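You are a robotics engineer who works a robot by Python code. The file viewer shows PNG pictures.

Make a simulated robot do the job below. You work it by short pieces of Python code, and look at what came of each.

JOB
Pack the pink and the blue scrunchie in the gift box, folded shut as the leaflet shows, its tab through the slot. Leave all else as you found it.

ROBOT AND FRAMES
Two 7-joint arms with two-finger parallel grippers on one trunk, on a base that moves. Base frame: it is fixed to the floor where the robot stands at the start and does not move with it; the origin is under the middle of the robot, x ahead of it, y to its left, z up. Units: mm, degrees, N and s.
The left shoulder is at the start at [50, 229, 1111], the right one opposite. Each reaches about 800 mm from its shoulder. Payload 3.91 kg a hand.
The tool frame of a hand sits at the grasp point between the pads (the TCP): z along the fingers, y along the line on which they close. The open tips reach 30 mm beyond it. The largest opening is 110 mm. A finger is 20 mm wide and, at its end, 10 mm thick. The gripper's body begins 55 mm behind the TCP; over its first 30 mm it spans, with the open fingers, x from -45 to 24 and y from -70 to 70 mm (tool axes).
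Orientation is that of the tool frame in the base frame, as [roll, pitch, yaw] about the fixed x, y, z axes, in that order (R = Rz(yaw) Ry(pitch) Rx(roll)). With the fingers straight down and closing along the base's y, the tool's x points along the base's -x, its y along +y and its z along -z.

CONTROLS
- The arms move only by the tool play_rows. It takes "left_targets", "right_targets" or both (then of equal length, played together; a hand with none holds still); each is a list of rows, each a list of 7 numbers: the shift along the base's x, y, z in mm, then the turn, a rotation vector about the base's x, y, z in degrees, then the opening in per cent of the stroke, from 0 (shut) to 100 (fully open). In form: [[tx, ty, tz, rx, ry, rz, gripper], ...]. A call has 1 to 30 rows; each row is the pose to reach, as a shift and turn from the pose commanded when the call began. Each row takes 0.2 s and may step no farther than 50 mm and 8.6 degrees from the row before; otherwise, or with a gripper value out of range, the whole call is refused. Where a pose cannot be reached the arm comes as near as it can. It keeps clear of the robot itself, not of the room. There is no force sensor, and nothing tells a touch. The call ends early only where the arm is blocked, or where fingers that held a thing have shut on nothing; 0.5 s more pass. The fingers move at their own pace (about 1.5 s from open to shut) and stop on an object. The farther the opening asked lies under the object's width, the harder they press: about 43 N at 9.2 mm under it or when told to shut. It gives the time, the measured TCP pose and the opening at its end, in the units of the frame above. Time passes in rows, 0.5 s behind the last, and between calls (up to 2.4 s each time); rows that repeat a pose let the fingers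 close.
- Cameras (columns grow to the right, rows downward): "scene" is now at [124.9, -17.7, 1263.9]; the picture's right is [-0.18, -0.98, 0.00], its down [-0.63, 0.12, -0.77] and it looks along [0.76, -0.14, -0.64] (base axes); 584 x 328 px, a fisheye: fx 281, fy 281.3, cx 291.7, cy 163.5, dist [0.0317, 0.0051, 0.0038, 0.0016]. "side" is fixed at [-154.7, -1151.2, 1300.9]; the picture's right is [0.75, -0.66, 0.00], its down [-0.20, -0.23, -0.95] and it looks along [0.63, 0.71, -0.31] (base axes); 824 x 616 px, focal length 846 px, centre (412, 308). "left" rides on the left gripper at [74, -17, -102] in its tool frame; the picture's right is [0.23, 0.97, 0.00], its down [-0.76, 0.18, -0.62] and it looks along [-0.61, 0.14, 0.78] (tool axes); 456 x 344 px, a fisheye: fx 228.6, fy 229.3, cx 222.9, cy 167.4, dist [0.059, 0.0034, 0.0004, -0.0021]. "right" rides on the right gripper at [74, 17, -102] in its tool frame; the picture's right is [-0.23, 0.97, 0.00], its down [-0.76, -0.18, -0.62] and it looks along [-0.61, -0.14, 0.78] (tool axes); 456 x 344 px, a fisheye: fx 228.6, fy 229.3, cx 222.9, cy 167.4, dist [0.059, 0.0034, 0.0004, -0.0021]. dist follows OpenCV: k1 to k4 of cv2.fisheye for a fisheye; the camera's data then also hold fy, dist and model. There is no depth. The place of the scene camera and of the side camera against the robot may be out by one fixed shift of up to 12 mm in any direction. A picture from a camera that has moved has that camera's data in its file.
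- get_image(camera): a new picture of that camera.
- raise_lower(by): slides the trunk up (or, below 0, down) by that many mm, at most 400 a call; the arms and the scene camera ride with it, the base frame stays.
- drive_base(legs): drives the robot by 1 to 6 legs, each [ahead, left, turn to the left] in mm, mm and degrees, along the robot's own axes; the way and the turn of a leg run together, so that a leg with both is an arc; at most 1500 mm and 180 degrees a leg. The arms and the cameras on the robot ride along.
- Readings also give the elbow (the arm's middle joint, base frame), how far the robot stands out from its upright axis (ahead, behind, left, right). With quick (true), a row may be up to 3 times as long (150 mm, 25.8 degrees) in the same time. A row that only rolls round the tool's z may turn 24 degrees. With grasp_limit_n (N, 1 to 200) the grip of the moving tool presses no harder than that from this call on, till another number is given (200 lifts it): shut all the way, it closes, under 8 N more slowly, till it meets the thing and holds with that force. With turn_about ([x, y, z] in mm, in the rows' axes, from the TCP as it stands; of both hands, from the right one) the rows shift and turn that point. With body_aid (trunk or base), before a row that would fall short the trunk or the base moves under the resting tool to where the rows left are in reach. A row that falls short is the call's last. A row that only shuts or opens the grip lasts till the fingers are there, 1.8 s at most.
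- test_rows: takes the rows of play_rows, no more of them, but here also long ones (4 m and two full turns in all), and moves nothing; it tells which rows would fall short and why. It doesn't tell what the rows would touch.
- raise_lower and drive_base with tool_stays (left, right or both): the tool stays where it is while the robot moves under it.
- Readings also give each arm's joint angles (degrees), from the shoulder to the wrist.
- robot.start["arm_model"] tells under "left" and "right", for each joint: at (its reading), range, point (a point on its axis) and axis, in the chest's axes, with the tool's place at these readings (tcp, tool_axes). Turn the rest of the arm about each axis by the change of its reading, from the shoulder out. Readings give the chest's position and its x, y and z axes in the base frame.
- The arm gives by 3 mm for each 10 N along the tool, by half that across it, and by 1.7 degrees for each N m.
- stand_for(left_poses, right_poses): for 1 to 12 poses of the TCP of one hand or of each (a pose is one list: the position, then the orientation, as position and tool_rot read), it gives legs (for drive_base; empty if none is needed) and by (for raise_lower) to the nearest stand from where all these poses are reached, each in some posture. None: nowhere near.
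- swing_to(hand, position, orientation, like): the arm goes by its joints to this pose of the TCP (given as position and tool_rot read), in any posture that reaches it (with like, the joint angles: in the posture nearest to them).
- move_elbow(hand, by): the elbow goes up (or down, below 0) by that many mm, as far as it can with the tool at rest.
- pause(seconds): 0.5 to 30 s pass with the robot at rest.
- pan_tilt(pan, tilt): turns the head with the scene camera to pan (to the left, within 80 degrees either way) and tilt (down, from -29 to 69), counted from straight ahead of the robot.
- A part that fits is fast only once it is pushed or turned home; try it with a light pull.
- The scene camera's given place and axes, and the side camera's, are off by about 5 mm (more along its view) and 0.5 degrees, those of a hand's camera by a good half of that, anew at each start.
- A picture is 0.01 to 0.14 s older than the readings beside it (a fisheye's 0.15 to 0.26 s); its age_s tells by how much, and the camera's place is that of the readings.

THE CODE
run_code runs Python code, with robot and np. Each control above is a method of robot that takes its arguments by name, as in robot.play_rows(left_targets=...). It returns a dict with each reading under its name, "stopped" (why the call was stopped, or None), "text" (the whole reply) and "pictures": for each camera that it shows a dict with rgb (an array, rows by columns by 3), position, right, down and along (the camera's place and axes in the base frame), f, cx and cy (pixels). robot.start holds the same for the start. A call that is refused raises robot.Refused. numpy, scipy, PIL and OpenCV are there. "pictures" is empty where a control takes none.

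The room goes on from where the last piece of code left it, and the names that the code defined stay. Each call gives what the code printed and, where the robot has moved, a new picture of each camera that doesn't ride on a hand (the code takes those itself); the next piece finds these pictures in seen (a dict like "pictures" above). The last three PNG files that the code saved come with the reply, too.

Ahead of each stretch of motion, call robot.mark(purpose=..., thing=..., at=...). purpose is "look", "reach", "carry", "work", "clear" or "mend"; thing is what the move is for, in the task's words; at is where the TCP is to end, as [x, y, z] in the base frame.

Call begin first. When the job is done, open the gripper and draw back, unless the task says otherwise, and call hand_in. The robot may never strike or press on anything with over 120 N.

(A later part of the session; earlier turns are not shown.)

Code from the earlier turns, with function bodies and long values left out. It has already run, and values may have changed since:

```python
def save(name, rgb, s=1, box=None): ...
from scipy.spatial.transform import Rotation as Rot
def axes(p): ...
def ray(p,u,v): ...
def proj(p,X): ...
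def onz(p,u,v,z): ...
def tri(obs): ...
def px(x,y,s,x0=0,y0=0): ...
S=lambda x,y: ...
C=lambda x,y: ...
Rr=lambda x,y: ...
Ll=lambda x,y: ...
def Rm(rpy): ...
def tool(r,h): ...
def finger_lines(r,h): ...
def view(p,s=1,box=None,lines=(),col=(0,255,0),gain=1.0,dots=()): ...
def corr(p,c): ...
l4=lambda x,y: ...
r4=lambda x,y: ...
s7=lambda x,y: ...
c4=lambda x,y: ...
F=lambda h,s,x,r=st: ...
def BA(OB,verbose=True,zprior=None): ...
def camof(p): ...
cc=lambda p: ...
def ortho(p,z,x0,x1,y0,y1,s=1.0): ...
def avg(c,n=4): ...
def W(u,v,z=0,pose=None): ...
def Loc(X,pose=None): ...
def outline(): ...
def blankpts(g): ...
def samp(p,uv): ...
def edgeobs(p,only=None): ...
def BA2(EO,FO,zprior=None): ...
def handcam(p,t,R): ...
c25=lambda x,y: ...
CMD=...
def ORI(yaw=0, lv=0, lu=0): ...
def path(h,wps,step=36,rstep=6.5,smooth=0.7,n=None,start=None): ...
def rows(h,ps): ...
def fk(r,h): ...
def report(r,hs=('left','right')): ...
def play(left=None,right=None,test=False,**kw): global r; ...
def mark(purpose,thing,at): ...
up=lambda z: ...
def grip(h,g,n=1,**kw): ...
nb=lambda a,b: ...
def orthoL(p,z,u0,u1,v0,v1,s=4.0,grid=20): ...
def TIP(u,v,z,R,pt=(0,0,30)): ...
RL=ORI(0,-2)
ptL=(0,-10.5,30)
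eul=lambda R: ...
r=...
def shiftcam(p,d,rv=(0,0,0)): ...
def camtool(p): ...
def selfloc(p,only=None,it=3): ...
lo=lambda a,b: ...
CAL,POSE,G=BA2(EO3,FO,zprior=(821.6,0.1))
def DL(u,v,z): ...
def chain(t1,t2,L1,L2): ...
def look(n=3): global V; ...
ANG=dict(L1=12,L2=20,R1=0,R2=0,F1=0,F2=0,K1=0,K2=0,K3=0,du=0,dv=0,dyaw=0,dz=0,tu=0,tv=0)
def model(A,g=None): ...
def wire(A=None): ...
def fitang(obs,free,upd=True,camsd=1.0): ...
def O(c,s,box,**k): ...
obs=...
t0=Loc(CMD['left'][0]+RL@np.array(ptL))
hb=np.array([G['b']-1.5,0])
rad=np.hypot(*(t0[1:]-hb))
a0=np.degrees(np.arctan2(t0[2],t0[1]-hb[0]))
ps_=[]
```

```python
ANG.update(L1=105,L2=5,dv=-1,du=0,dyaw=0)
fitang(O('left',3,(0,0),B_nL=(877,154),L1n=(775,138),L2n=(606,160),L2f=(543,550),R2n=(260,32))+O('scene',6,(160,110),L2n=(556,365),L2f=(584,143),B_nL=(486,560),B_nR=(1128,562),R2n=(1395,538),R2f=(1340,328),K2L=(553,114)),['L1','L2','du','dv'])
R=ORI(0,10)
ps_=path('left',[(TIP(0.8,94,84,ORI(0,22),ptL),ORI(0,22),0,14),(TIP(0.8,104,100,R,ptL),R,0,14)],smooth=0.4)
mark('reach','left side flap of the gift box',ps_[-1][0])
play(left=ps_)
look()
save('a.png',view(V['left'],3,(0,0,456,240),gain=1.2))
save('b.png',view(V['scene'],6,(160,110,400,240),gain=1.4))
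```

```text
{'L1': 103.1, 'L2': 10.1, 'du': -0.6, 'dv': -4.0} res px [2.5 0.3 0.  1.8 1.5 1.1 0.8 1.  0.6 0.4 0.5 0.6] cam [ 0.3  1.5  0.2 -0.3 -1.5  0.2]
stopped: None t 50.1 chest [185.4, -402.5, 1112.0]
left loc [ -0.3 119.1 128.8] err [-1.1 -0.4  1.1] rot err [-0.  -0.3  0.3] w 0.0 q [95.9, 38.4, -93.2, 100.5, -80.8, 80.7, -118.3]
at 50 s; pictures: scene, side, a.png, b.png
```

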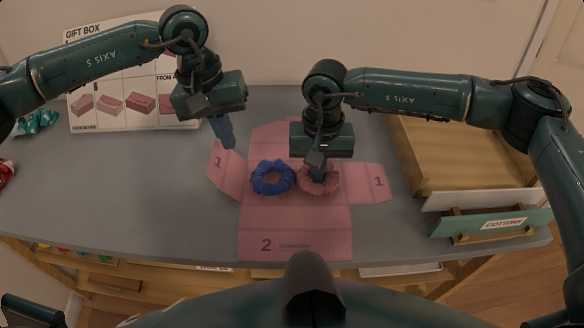

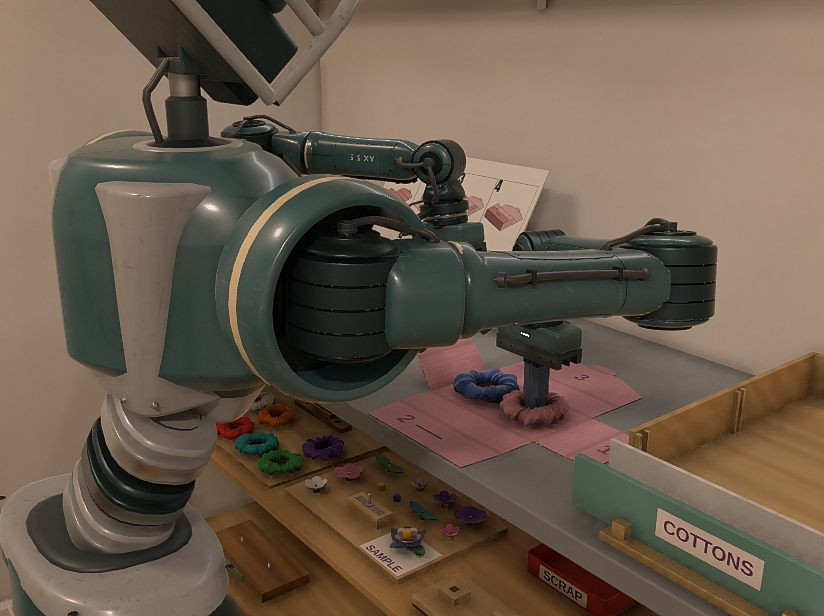

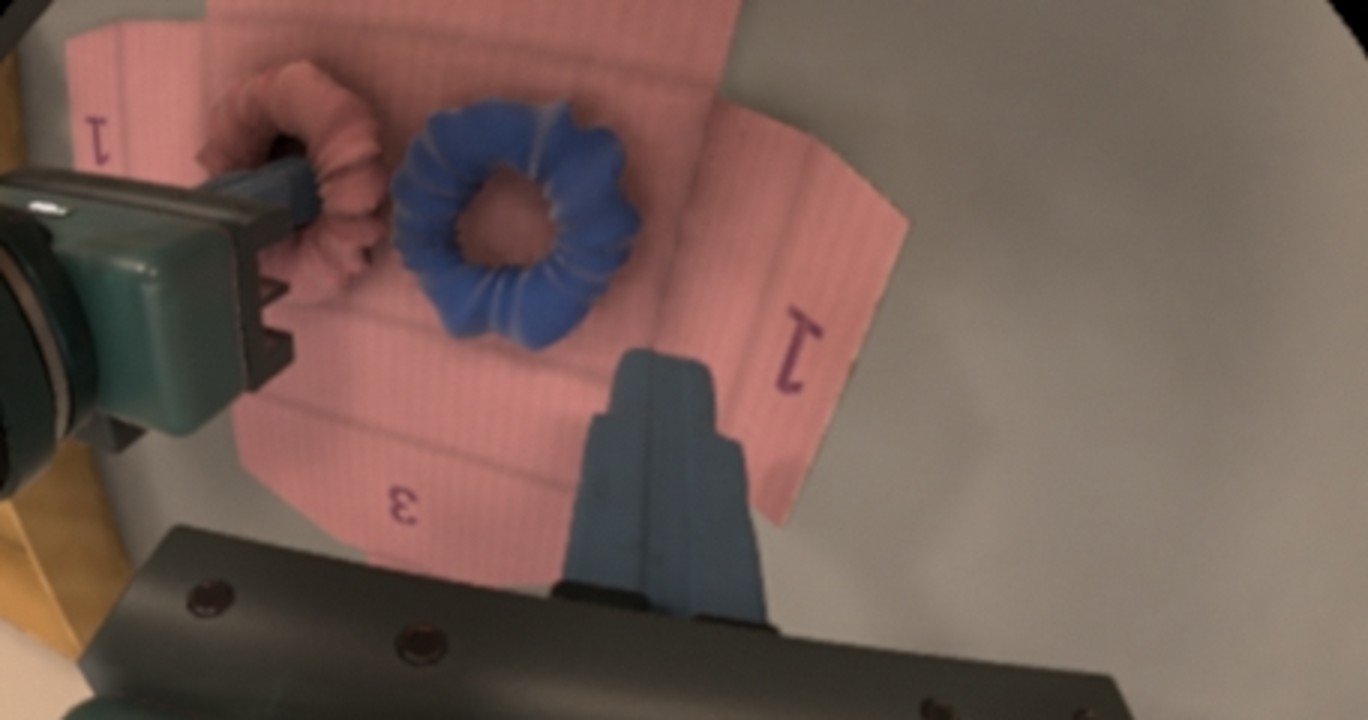

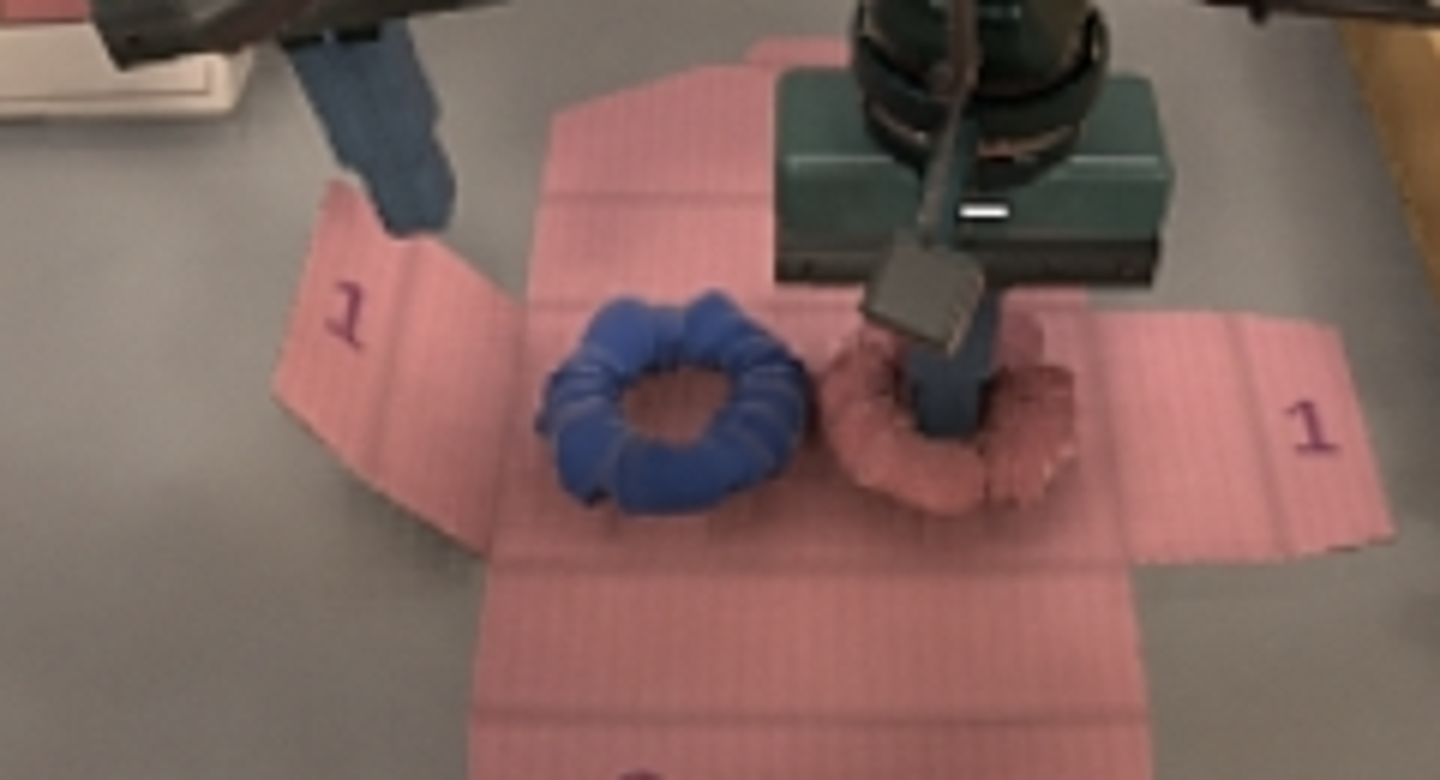

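```python
ANG.update(L1=50,L2=0,dv=-1,du=0,dyaw=0)
fitang(O('left',3,(0,0),B_nL=(720,97),L1n=(817,138),L2n=(909,221),L2f=(783,528),R2n=(66,43))+O('scene',6,(160,110),L2n=(273,393),L2f=(331,177),L1n=(368,481),B_nL=(486,560),B_nR=(1128,562),R2n=(1395,538),R2f=(1340,328),K2L=(553,114)),['L1','L2','du','dv'])
old=V['left']; look()
save('a.png',np.vstack([view(old,3,(100,0,356,200),gain=1.2),view(V['left'],3,(100,0,356,200),gain=1.2)]))
```

```text
{'L1': 52.8, 'L2': -0.2, 'du': -0.1, 'dv': -1.0} res px [0.8 0.1 0.4 0.3 0.8 0.6 0.6 0.3 0.5 0.4 0.2 0.6 0.2] cam [-0.2 -0.4  0.6  0.2  0.4  0.1]
at 50 s; pictures: a.png
```

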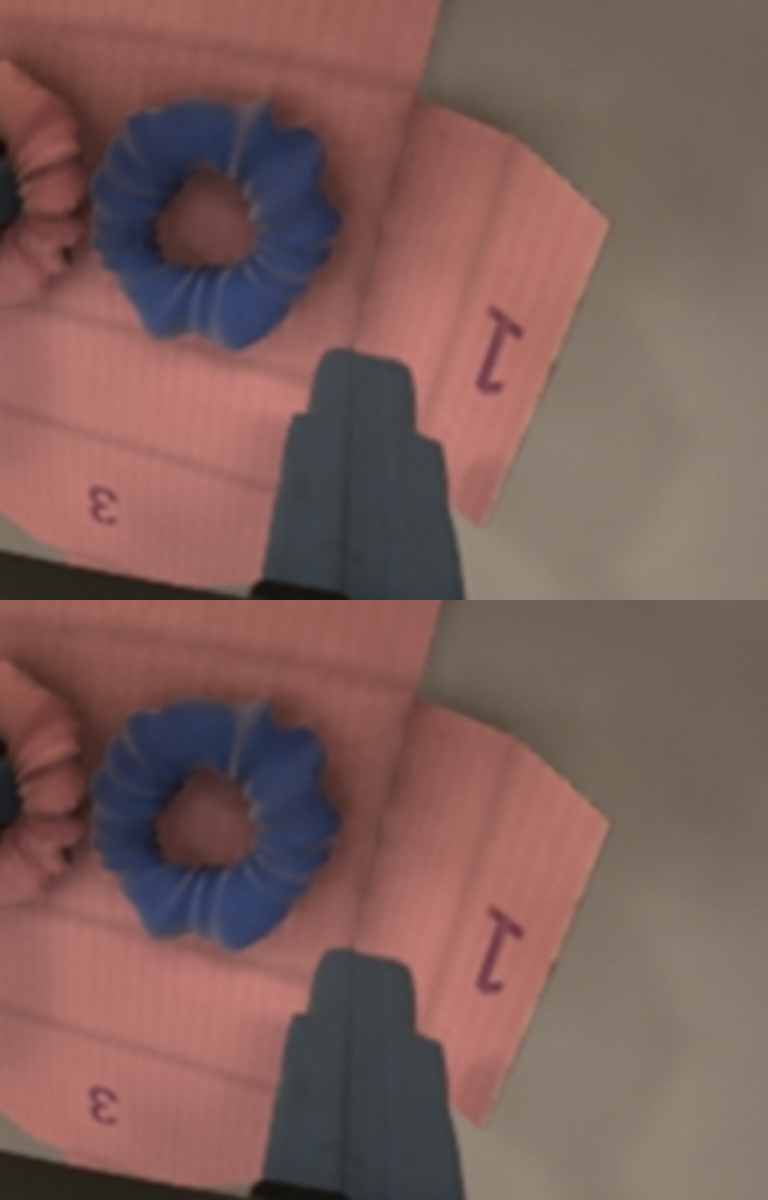

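```python
def SW(h,pts,u=0.8,step=20):
    # waypoints (|v|, z, outward lean) of the inner fingertip edge for a side flap
    s=1 if h=='left' else -1; out=[]
    for q in pts:
        R=ORI(0,s*q[2]); out.append((TIP(u+ANG['du'],s*q[0]+ANG['dv'],q[1],R,(0,-10.5*s,30)),R,0,q[3] if len(q)>3 else step))
    return out
pol=lambda a,r_:(G['b']+r_*np.cos(np.radians(a)),r_*np.sin(np.radians(a)))
wp=SW('left',[(142,96,20,24),(168,80,30),(164,62,30),(*pol(60,70),30),(*pol(80,64),30),(*pol(100,62),28),(*pol(118,62),25,14),(*pol(132,62),22,10),(*pol(143,62),20,8)])
ps_=path('left',wp,smooth=0.35)
mark('work','left side wall of the gift box',ps_[-1][0])
play(left=ps_)
look()
save('a.png',view(V['left'],3,(0,0,456,240),gain=1.2))
save('b.png',view(V['scene'],6,(160,110,400,240),gain=1.4))
save('c.png',view(V['side'],5,(355,300,655,480),gain=1.4))
```

```text
stopped: None t 53.4 chest [185.4, -402.5, 1111.6]
left loc [ 0.1 70.7 62.5] err [-0.5  0.2  0.6] rot err [-0.1 -0.3  0.2] w 0.0 q [86.8, 35.5, -94.8, 98.9, -84.3, 65.8, -118.7]
at 53 s; pictures: scene, side, a.png, b.png, c.png
```

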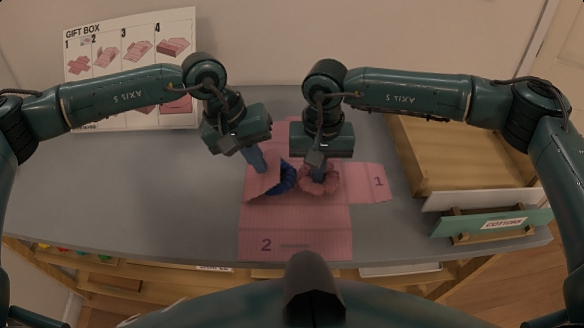

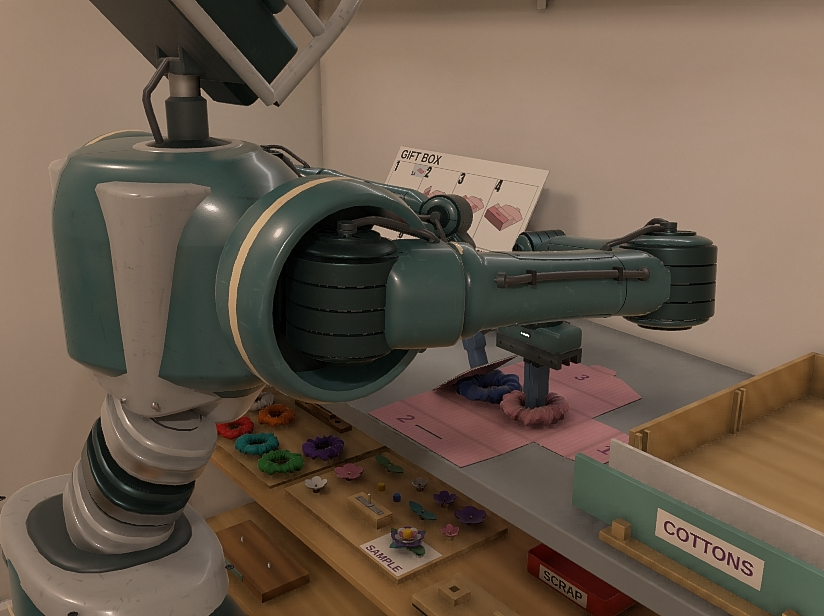

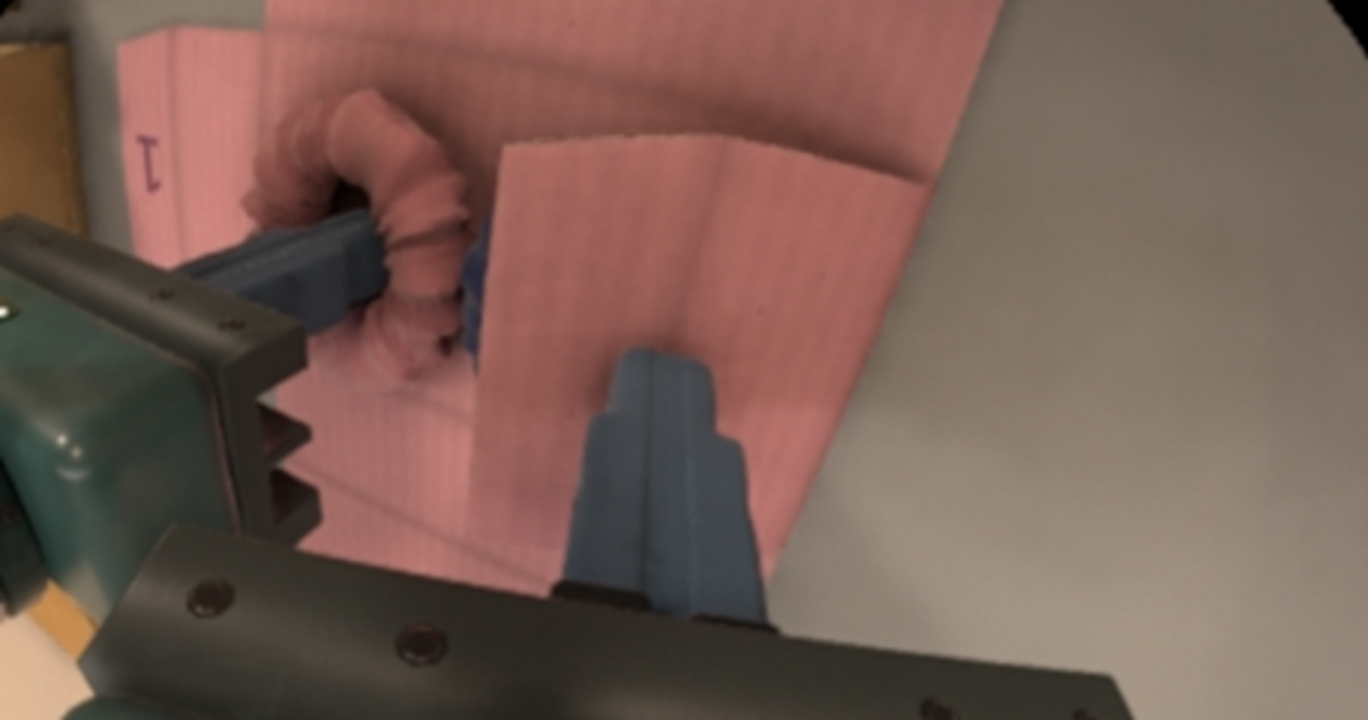

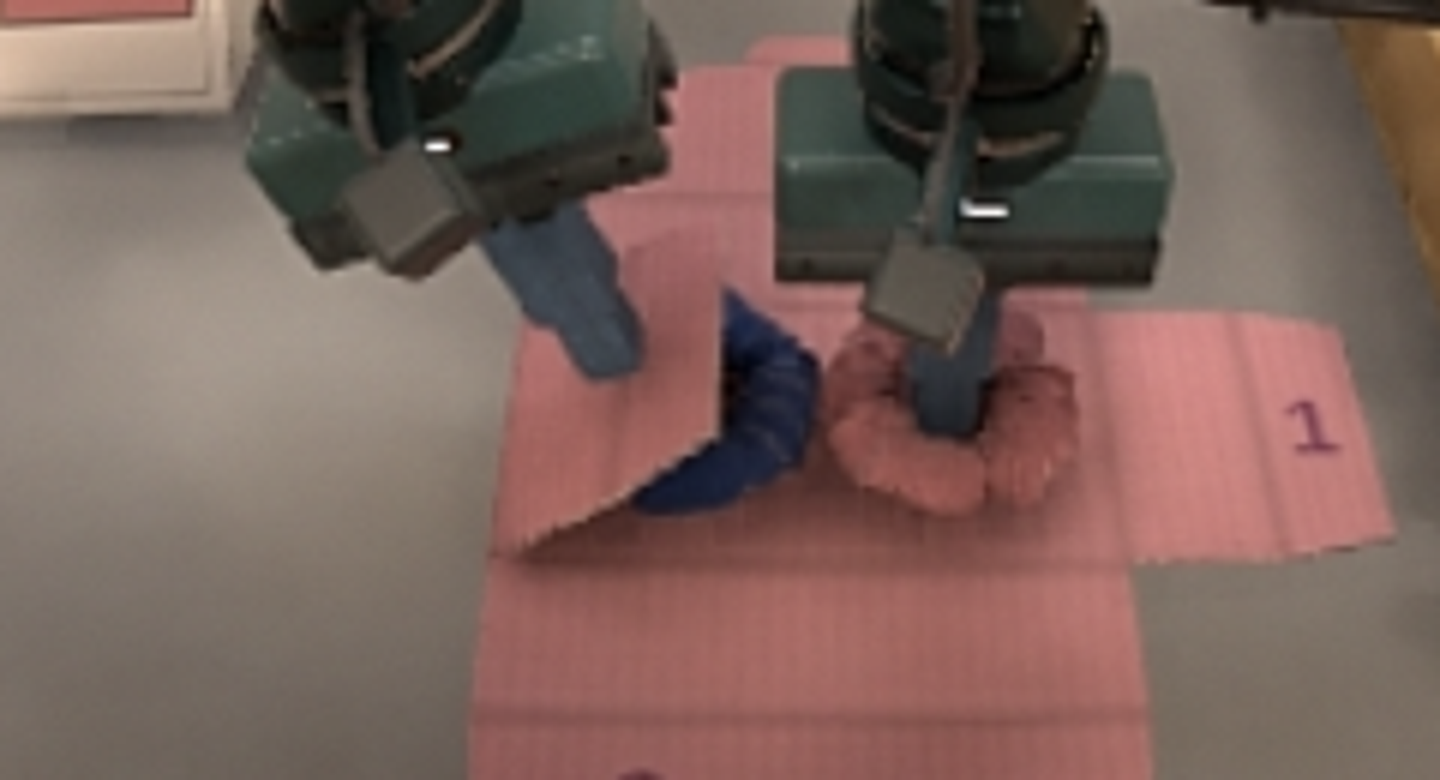

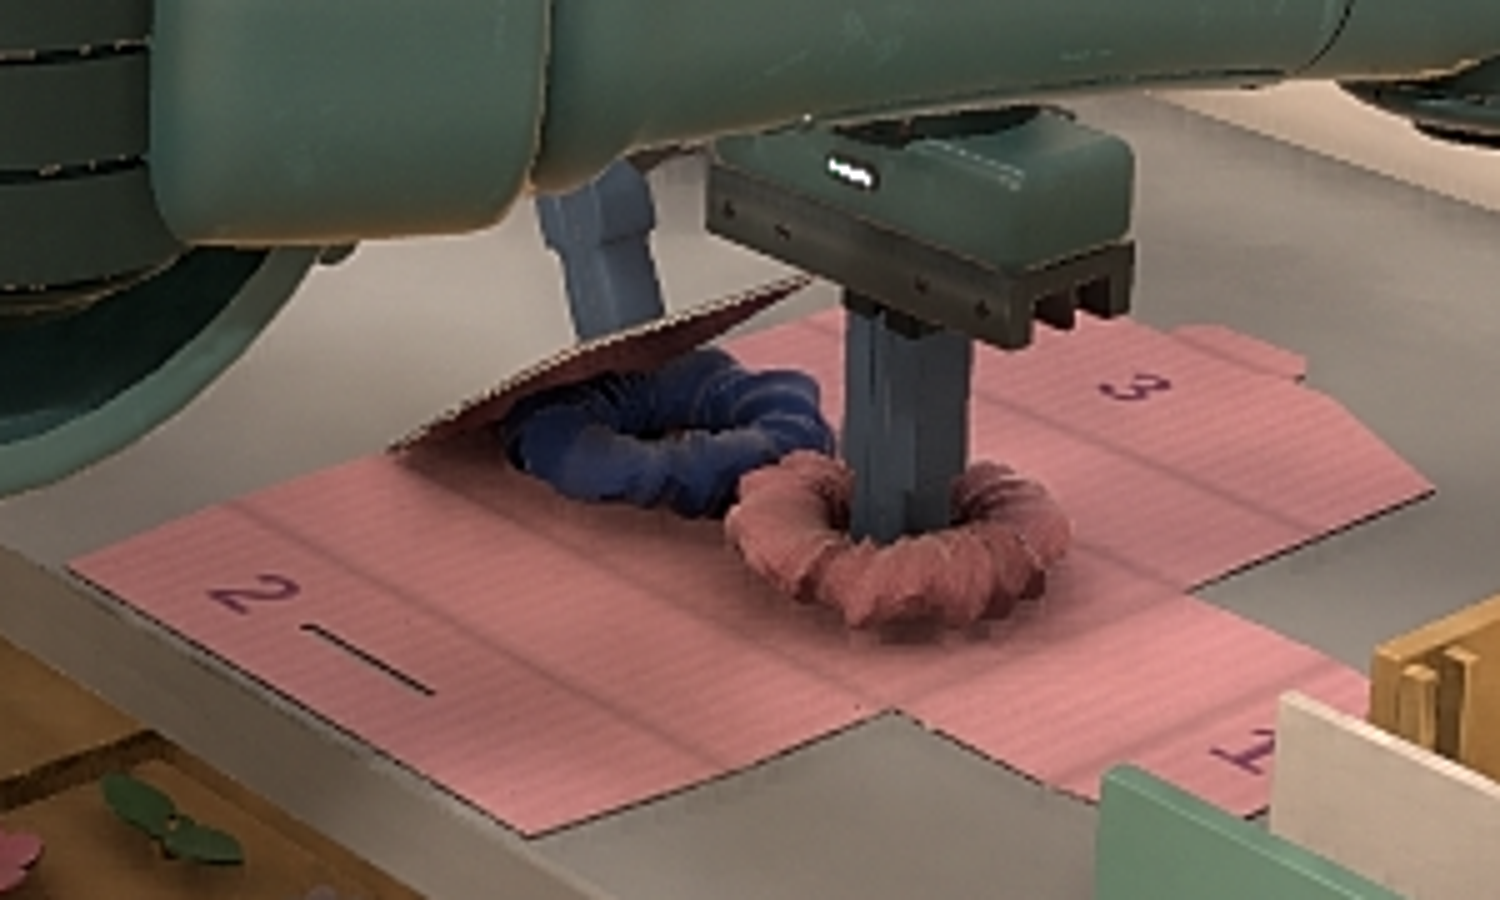

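```python
ANG.update(L1=140,L2=5)
fitang(O('left',3,(0,0),B_nL=(926,184),L1n=(730,135),L2n=(504,145),R2n=(118,46))+O('scene',6,(160,110),L2n=(720,433),L1n=(615,505),B_nL=(486,560),B_nR=(1128,562),R2n=(1395,538),R2f=(1340,328),K2L=(553,114))+O('side',5,(355,300),L2n=(578,346),L2f=(815,275),B_nL=(384,449)),['L1','L2'])
wp=SW('left',[(*pol(125,64),22,16),(*pol(105,70),22,16),(*pol(90,76),22,12),(*pol(80,80),22,10)])
ps_=path('left',wp,smooth=0.35)
mark('reach','left side flap of the gift box',ps_[-1][0])
play(left=ps_)
look()
save('a.png',view(V['left'],3,(0,0,456,240),gain=1.2))
save('b.png',view(V['scene'],6,(160,110,400,240),gain=1.4))
```

```text
{'L1': 139.9, 'L2': 8.5} res px [3.4 1.4 0.9 1.2 0.2 1.7 0.5 0.2 0.  0.5 0.3 0.2 2.1 0.8] cam [ 0.2  0.3  0.5  0.1  0.4 -0.   0.4 -0.4  0.3]
stopped: None t 55.4 chest [186.4, -401.8, 1109.1]
left loc [ -0.9 134.8 104.1] err [-1.6  0.   1.5] rot err [ 0.2 -0.   0.1] w 0.0 q [90.8, 46.3, -92.5, 102.1, -77.1, 70.1, -126.6]
at 56 s; pictures: scene, side, a.png, b.png
```

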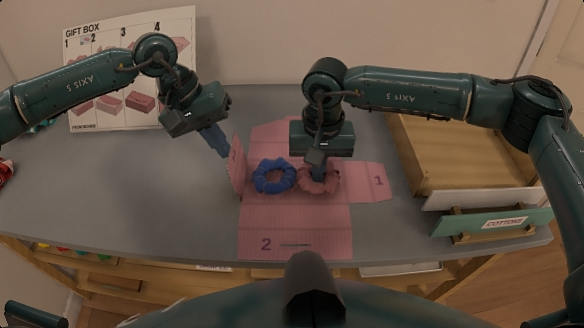

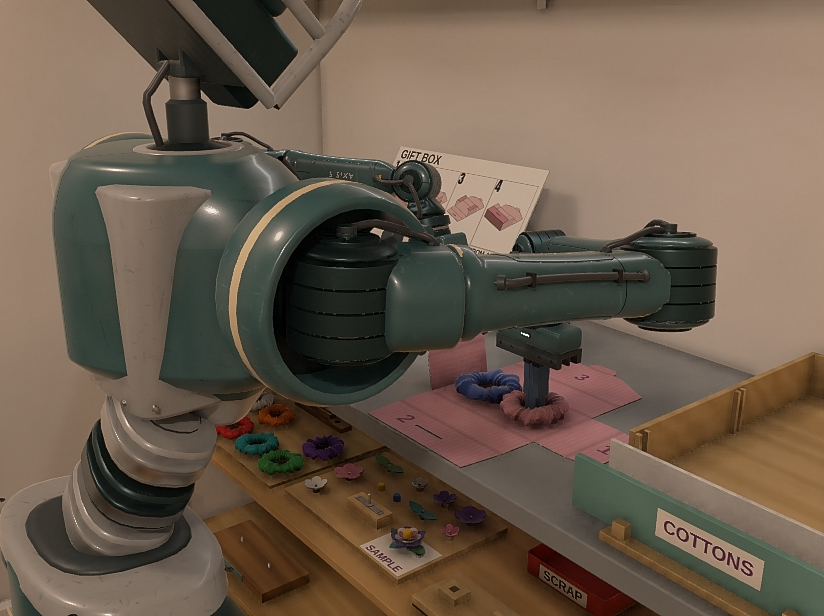

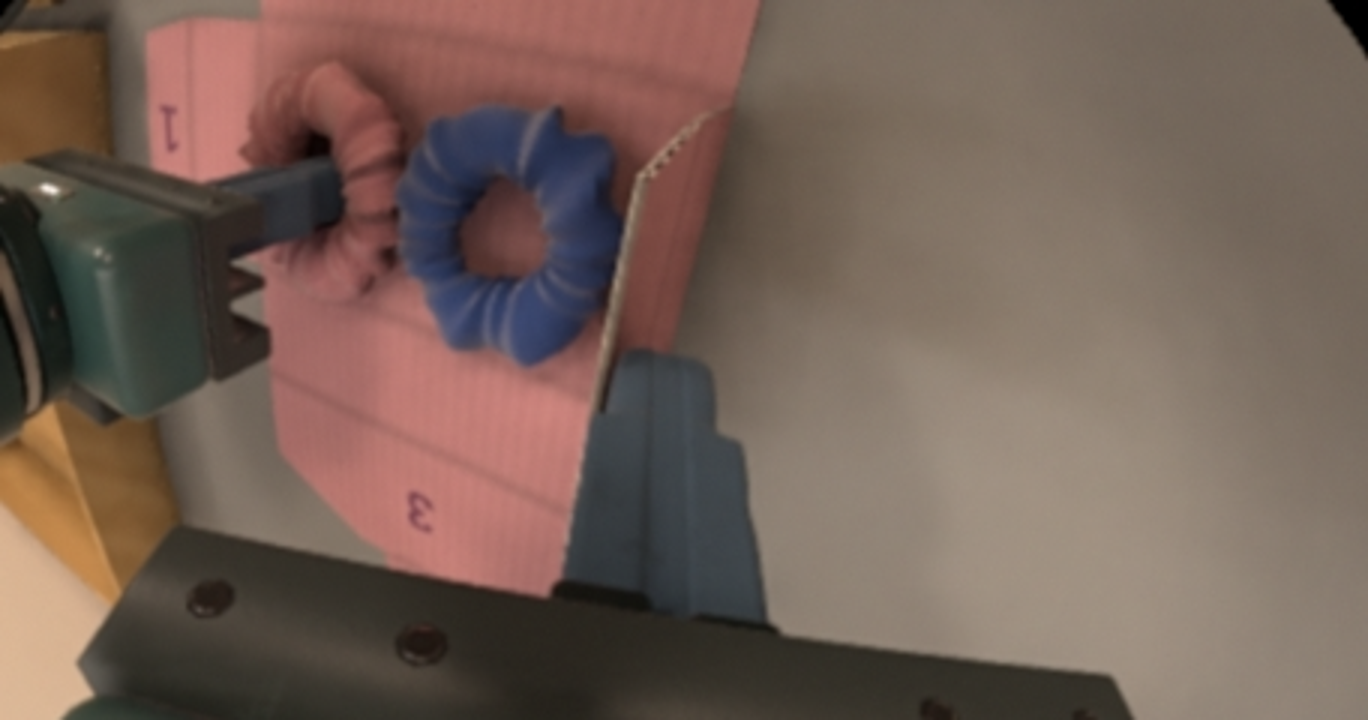

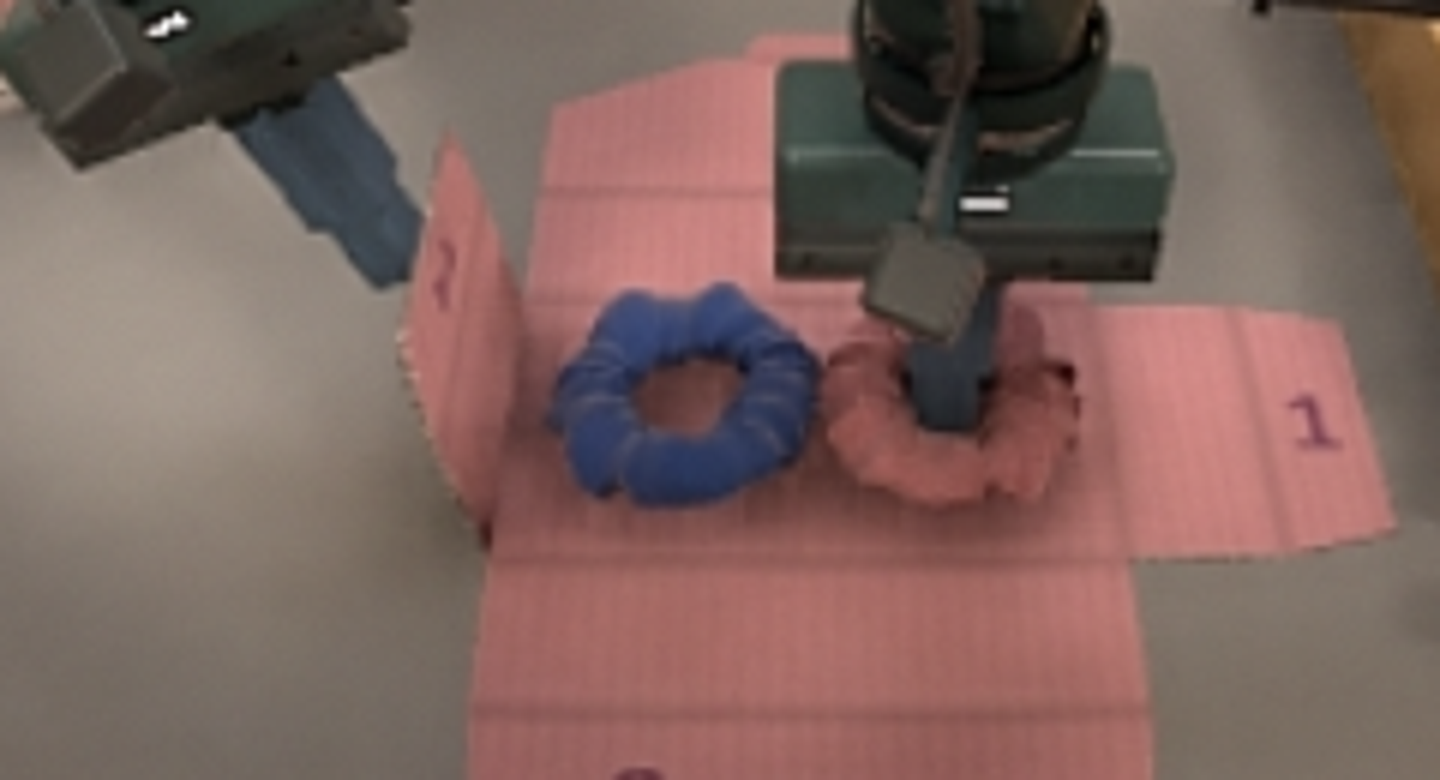

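```python
ANG.update(L1=80,L2=2)
fitang(O('left',3,(0,0),B_nL=(728,103),L2n=(638,177),R2n=(147,34))+O('scene',6,(160,110),L2n=(403,335),L2f=(449,127),L1n=(441,445),B_nL=(486,555),B_nR=(1128,555),R2n=(1397,528),R2f=(1341,321),K2L=(553,107)),['L1','L2'])
print(Loc(model(ANG)['L2n']),Loc(CMD['left'][0]+CMD['left'][1]@np.array(ptL)))
look(6)
save('a.png',view(V['left'],10,(180,20,280,150),gain=1.2))
save('b.png',view(cc(V['side']),10,(400,320,520,410),wire(),gain=1.4))
```

```text
{'L1': 82.4, 'L2': -2.1} res px [1.1 0.2 0.6 0.7 1.  0.8 0.4 0.2 0.4 0.4 0.2] cam [-0.   0.5  0.1 -0.7  0.3 -0.5]
[-46.7 113.5  91.3] [  0.7 113.8  78.8]
at 56 s; pictures: a.png, b.png
```

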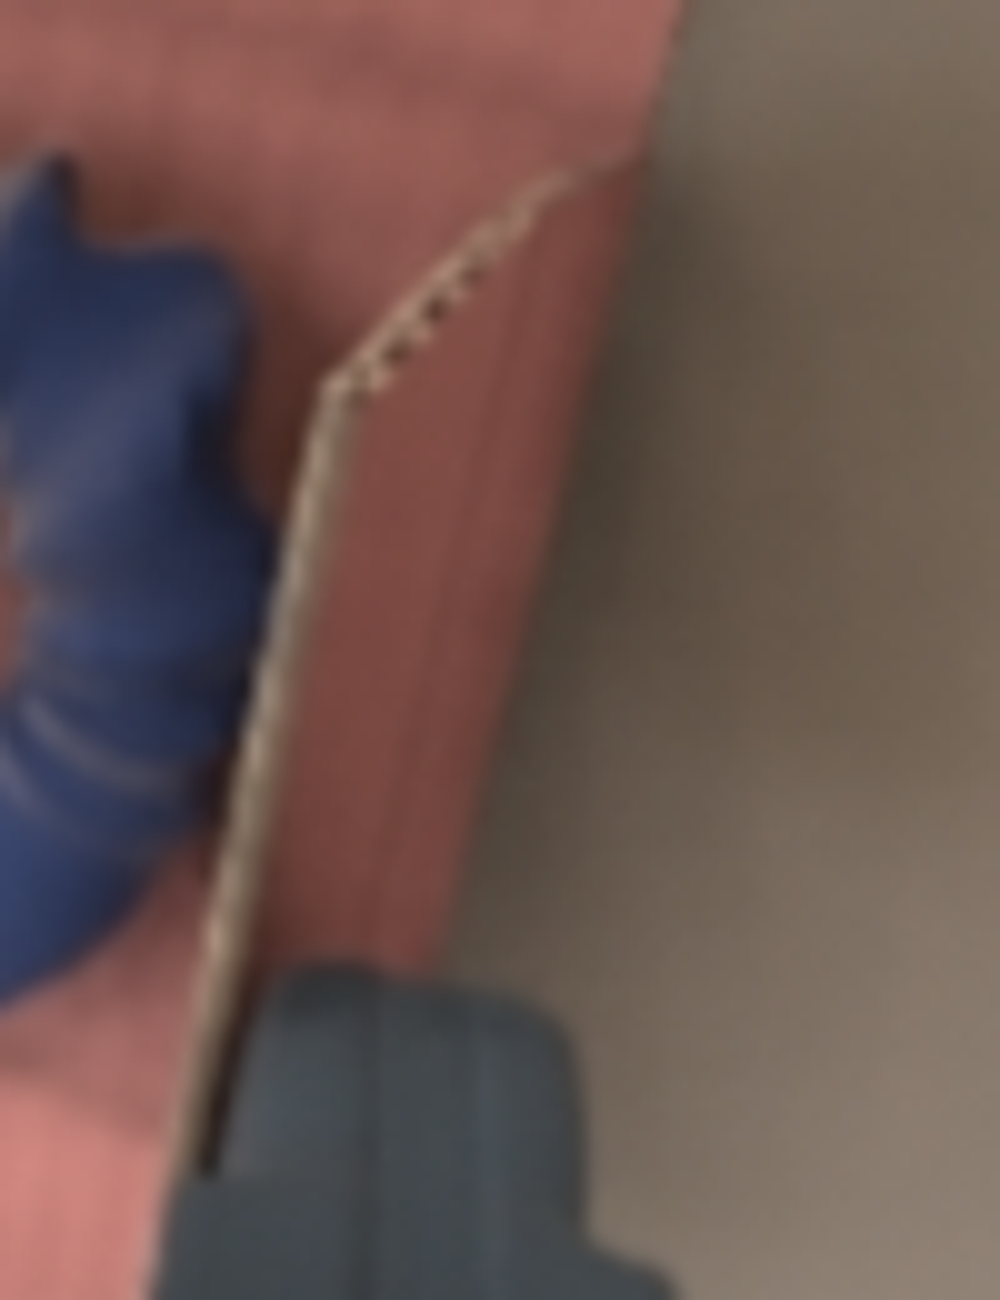

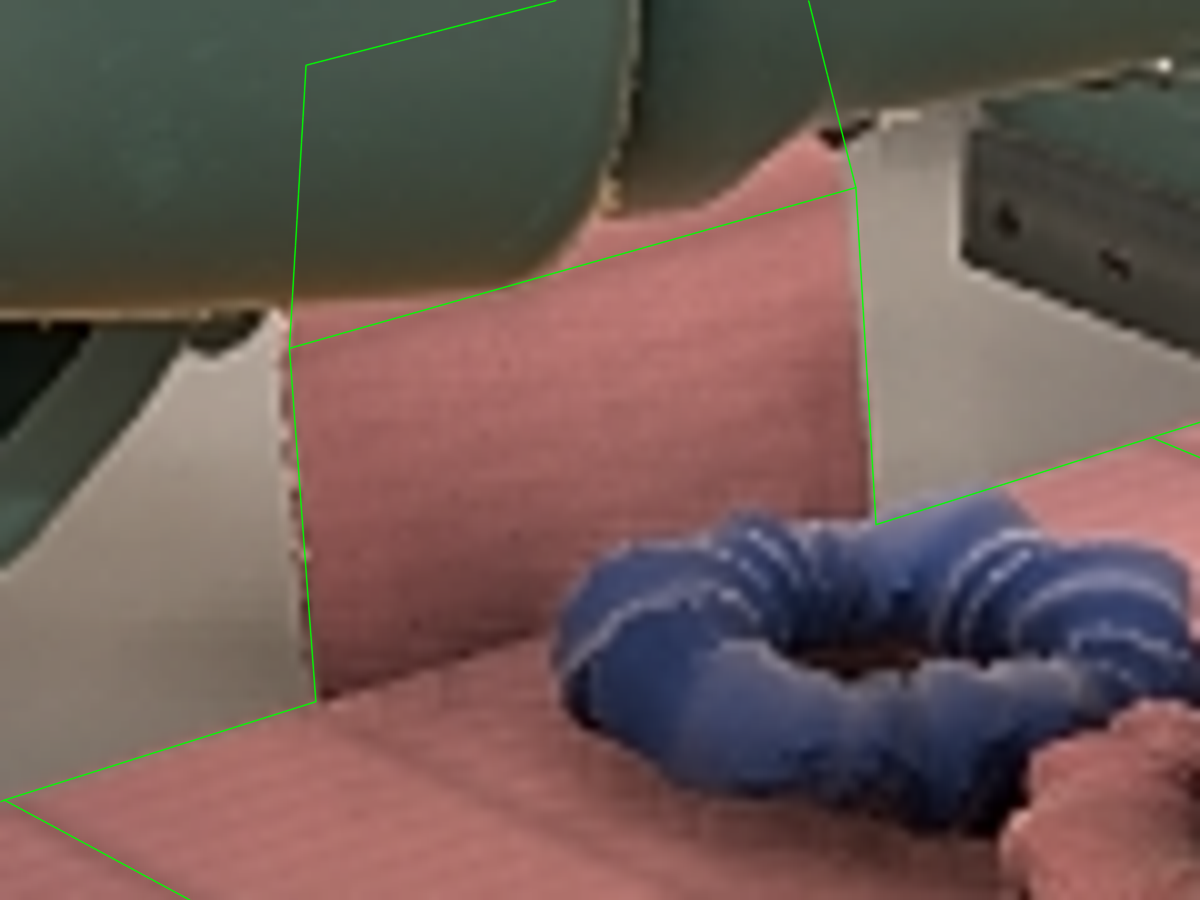

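```python
wp=SW('left',[(*pol(100,70),22,26),(*pol(122,62),20,22),(*pol(140,60),18,14),(*pol(155,60),17,7)])
ps_=path('left',wp,smooth=0.35)
mark('work','left side wall of the gift box',ps_[-1][0])
play(left=ps_)
look(); Va=V
save('c.png',view(V['side'],7,(400,320,600,440),gain=1.4))
wp=SW('left',[(*pol(135,62),18,18),(*pol(112,68),18,20),(*pol(95,78),16,18),(*pol(85,88),10,12),(104,98,5,10)])
ps_=path('left',wp,smooth=0.35)
mark('reach','left side flap of the gift box',ps_[-1][0])
play(left=ps_)
look()
save('a.png',np.vstack([view(Va['left'],3,(0,0,456,220),gain=1.2),view(V['left'],3,(0,0,456,220),gain=1.2)]))
save('b.png',np.vstack([view(Va['scene'],6,(160,110,400,220),gain=1.4),view(V['scene'],6,(160,110,400,220),gain=1.4)]))
```

```text
stopped: None t 57.5 chest [186.3, -401.7, 1109.1]
left loc [ 0.9 64.6 52.2] err [0.2 0.3 1.2] rot err [-0.3 -0.2  0.2] w 0.0 q [87.4, 32.8, -96.4, 97.6, -85.5, 66.9, -116.7]
stopped: None t 59.5 chest [186.6, -402.8, 1111.8]
left loc [  0.3 115.6 127.3] err [-0.4 -0.4  0.4] rot err [-0.1 -0.2  0.1] w 0.0 q [98.3, 35.0, -96.0, 99.2, -81.3, 83.1, -116.4]
at 60 s; pictures: scene, side, c.png, a.png, b.png
```

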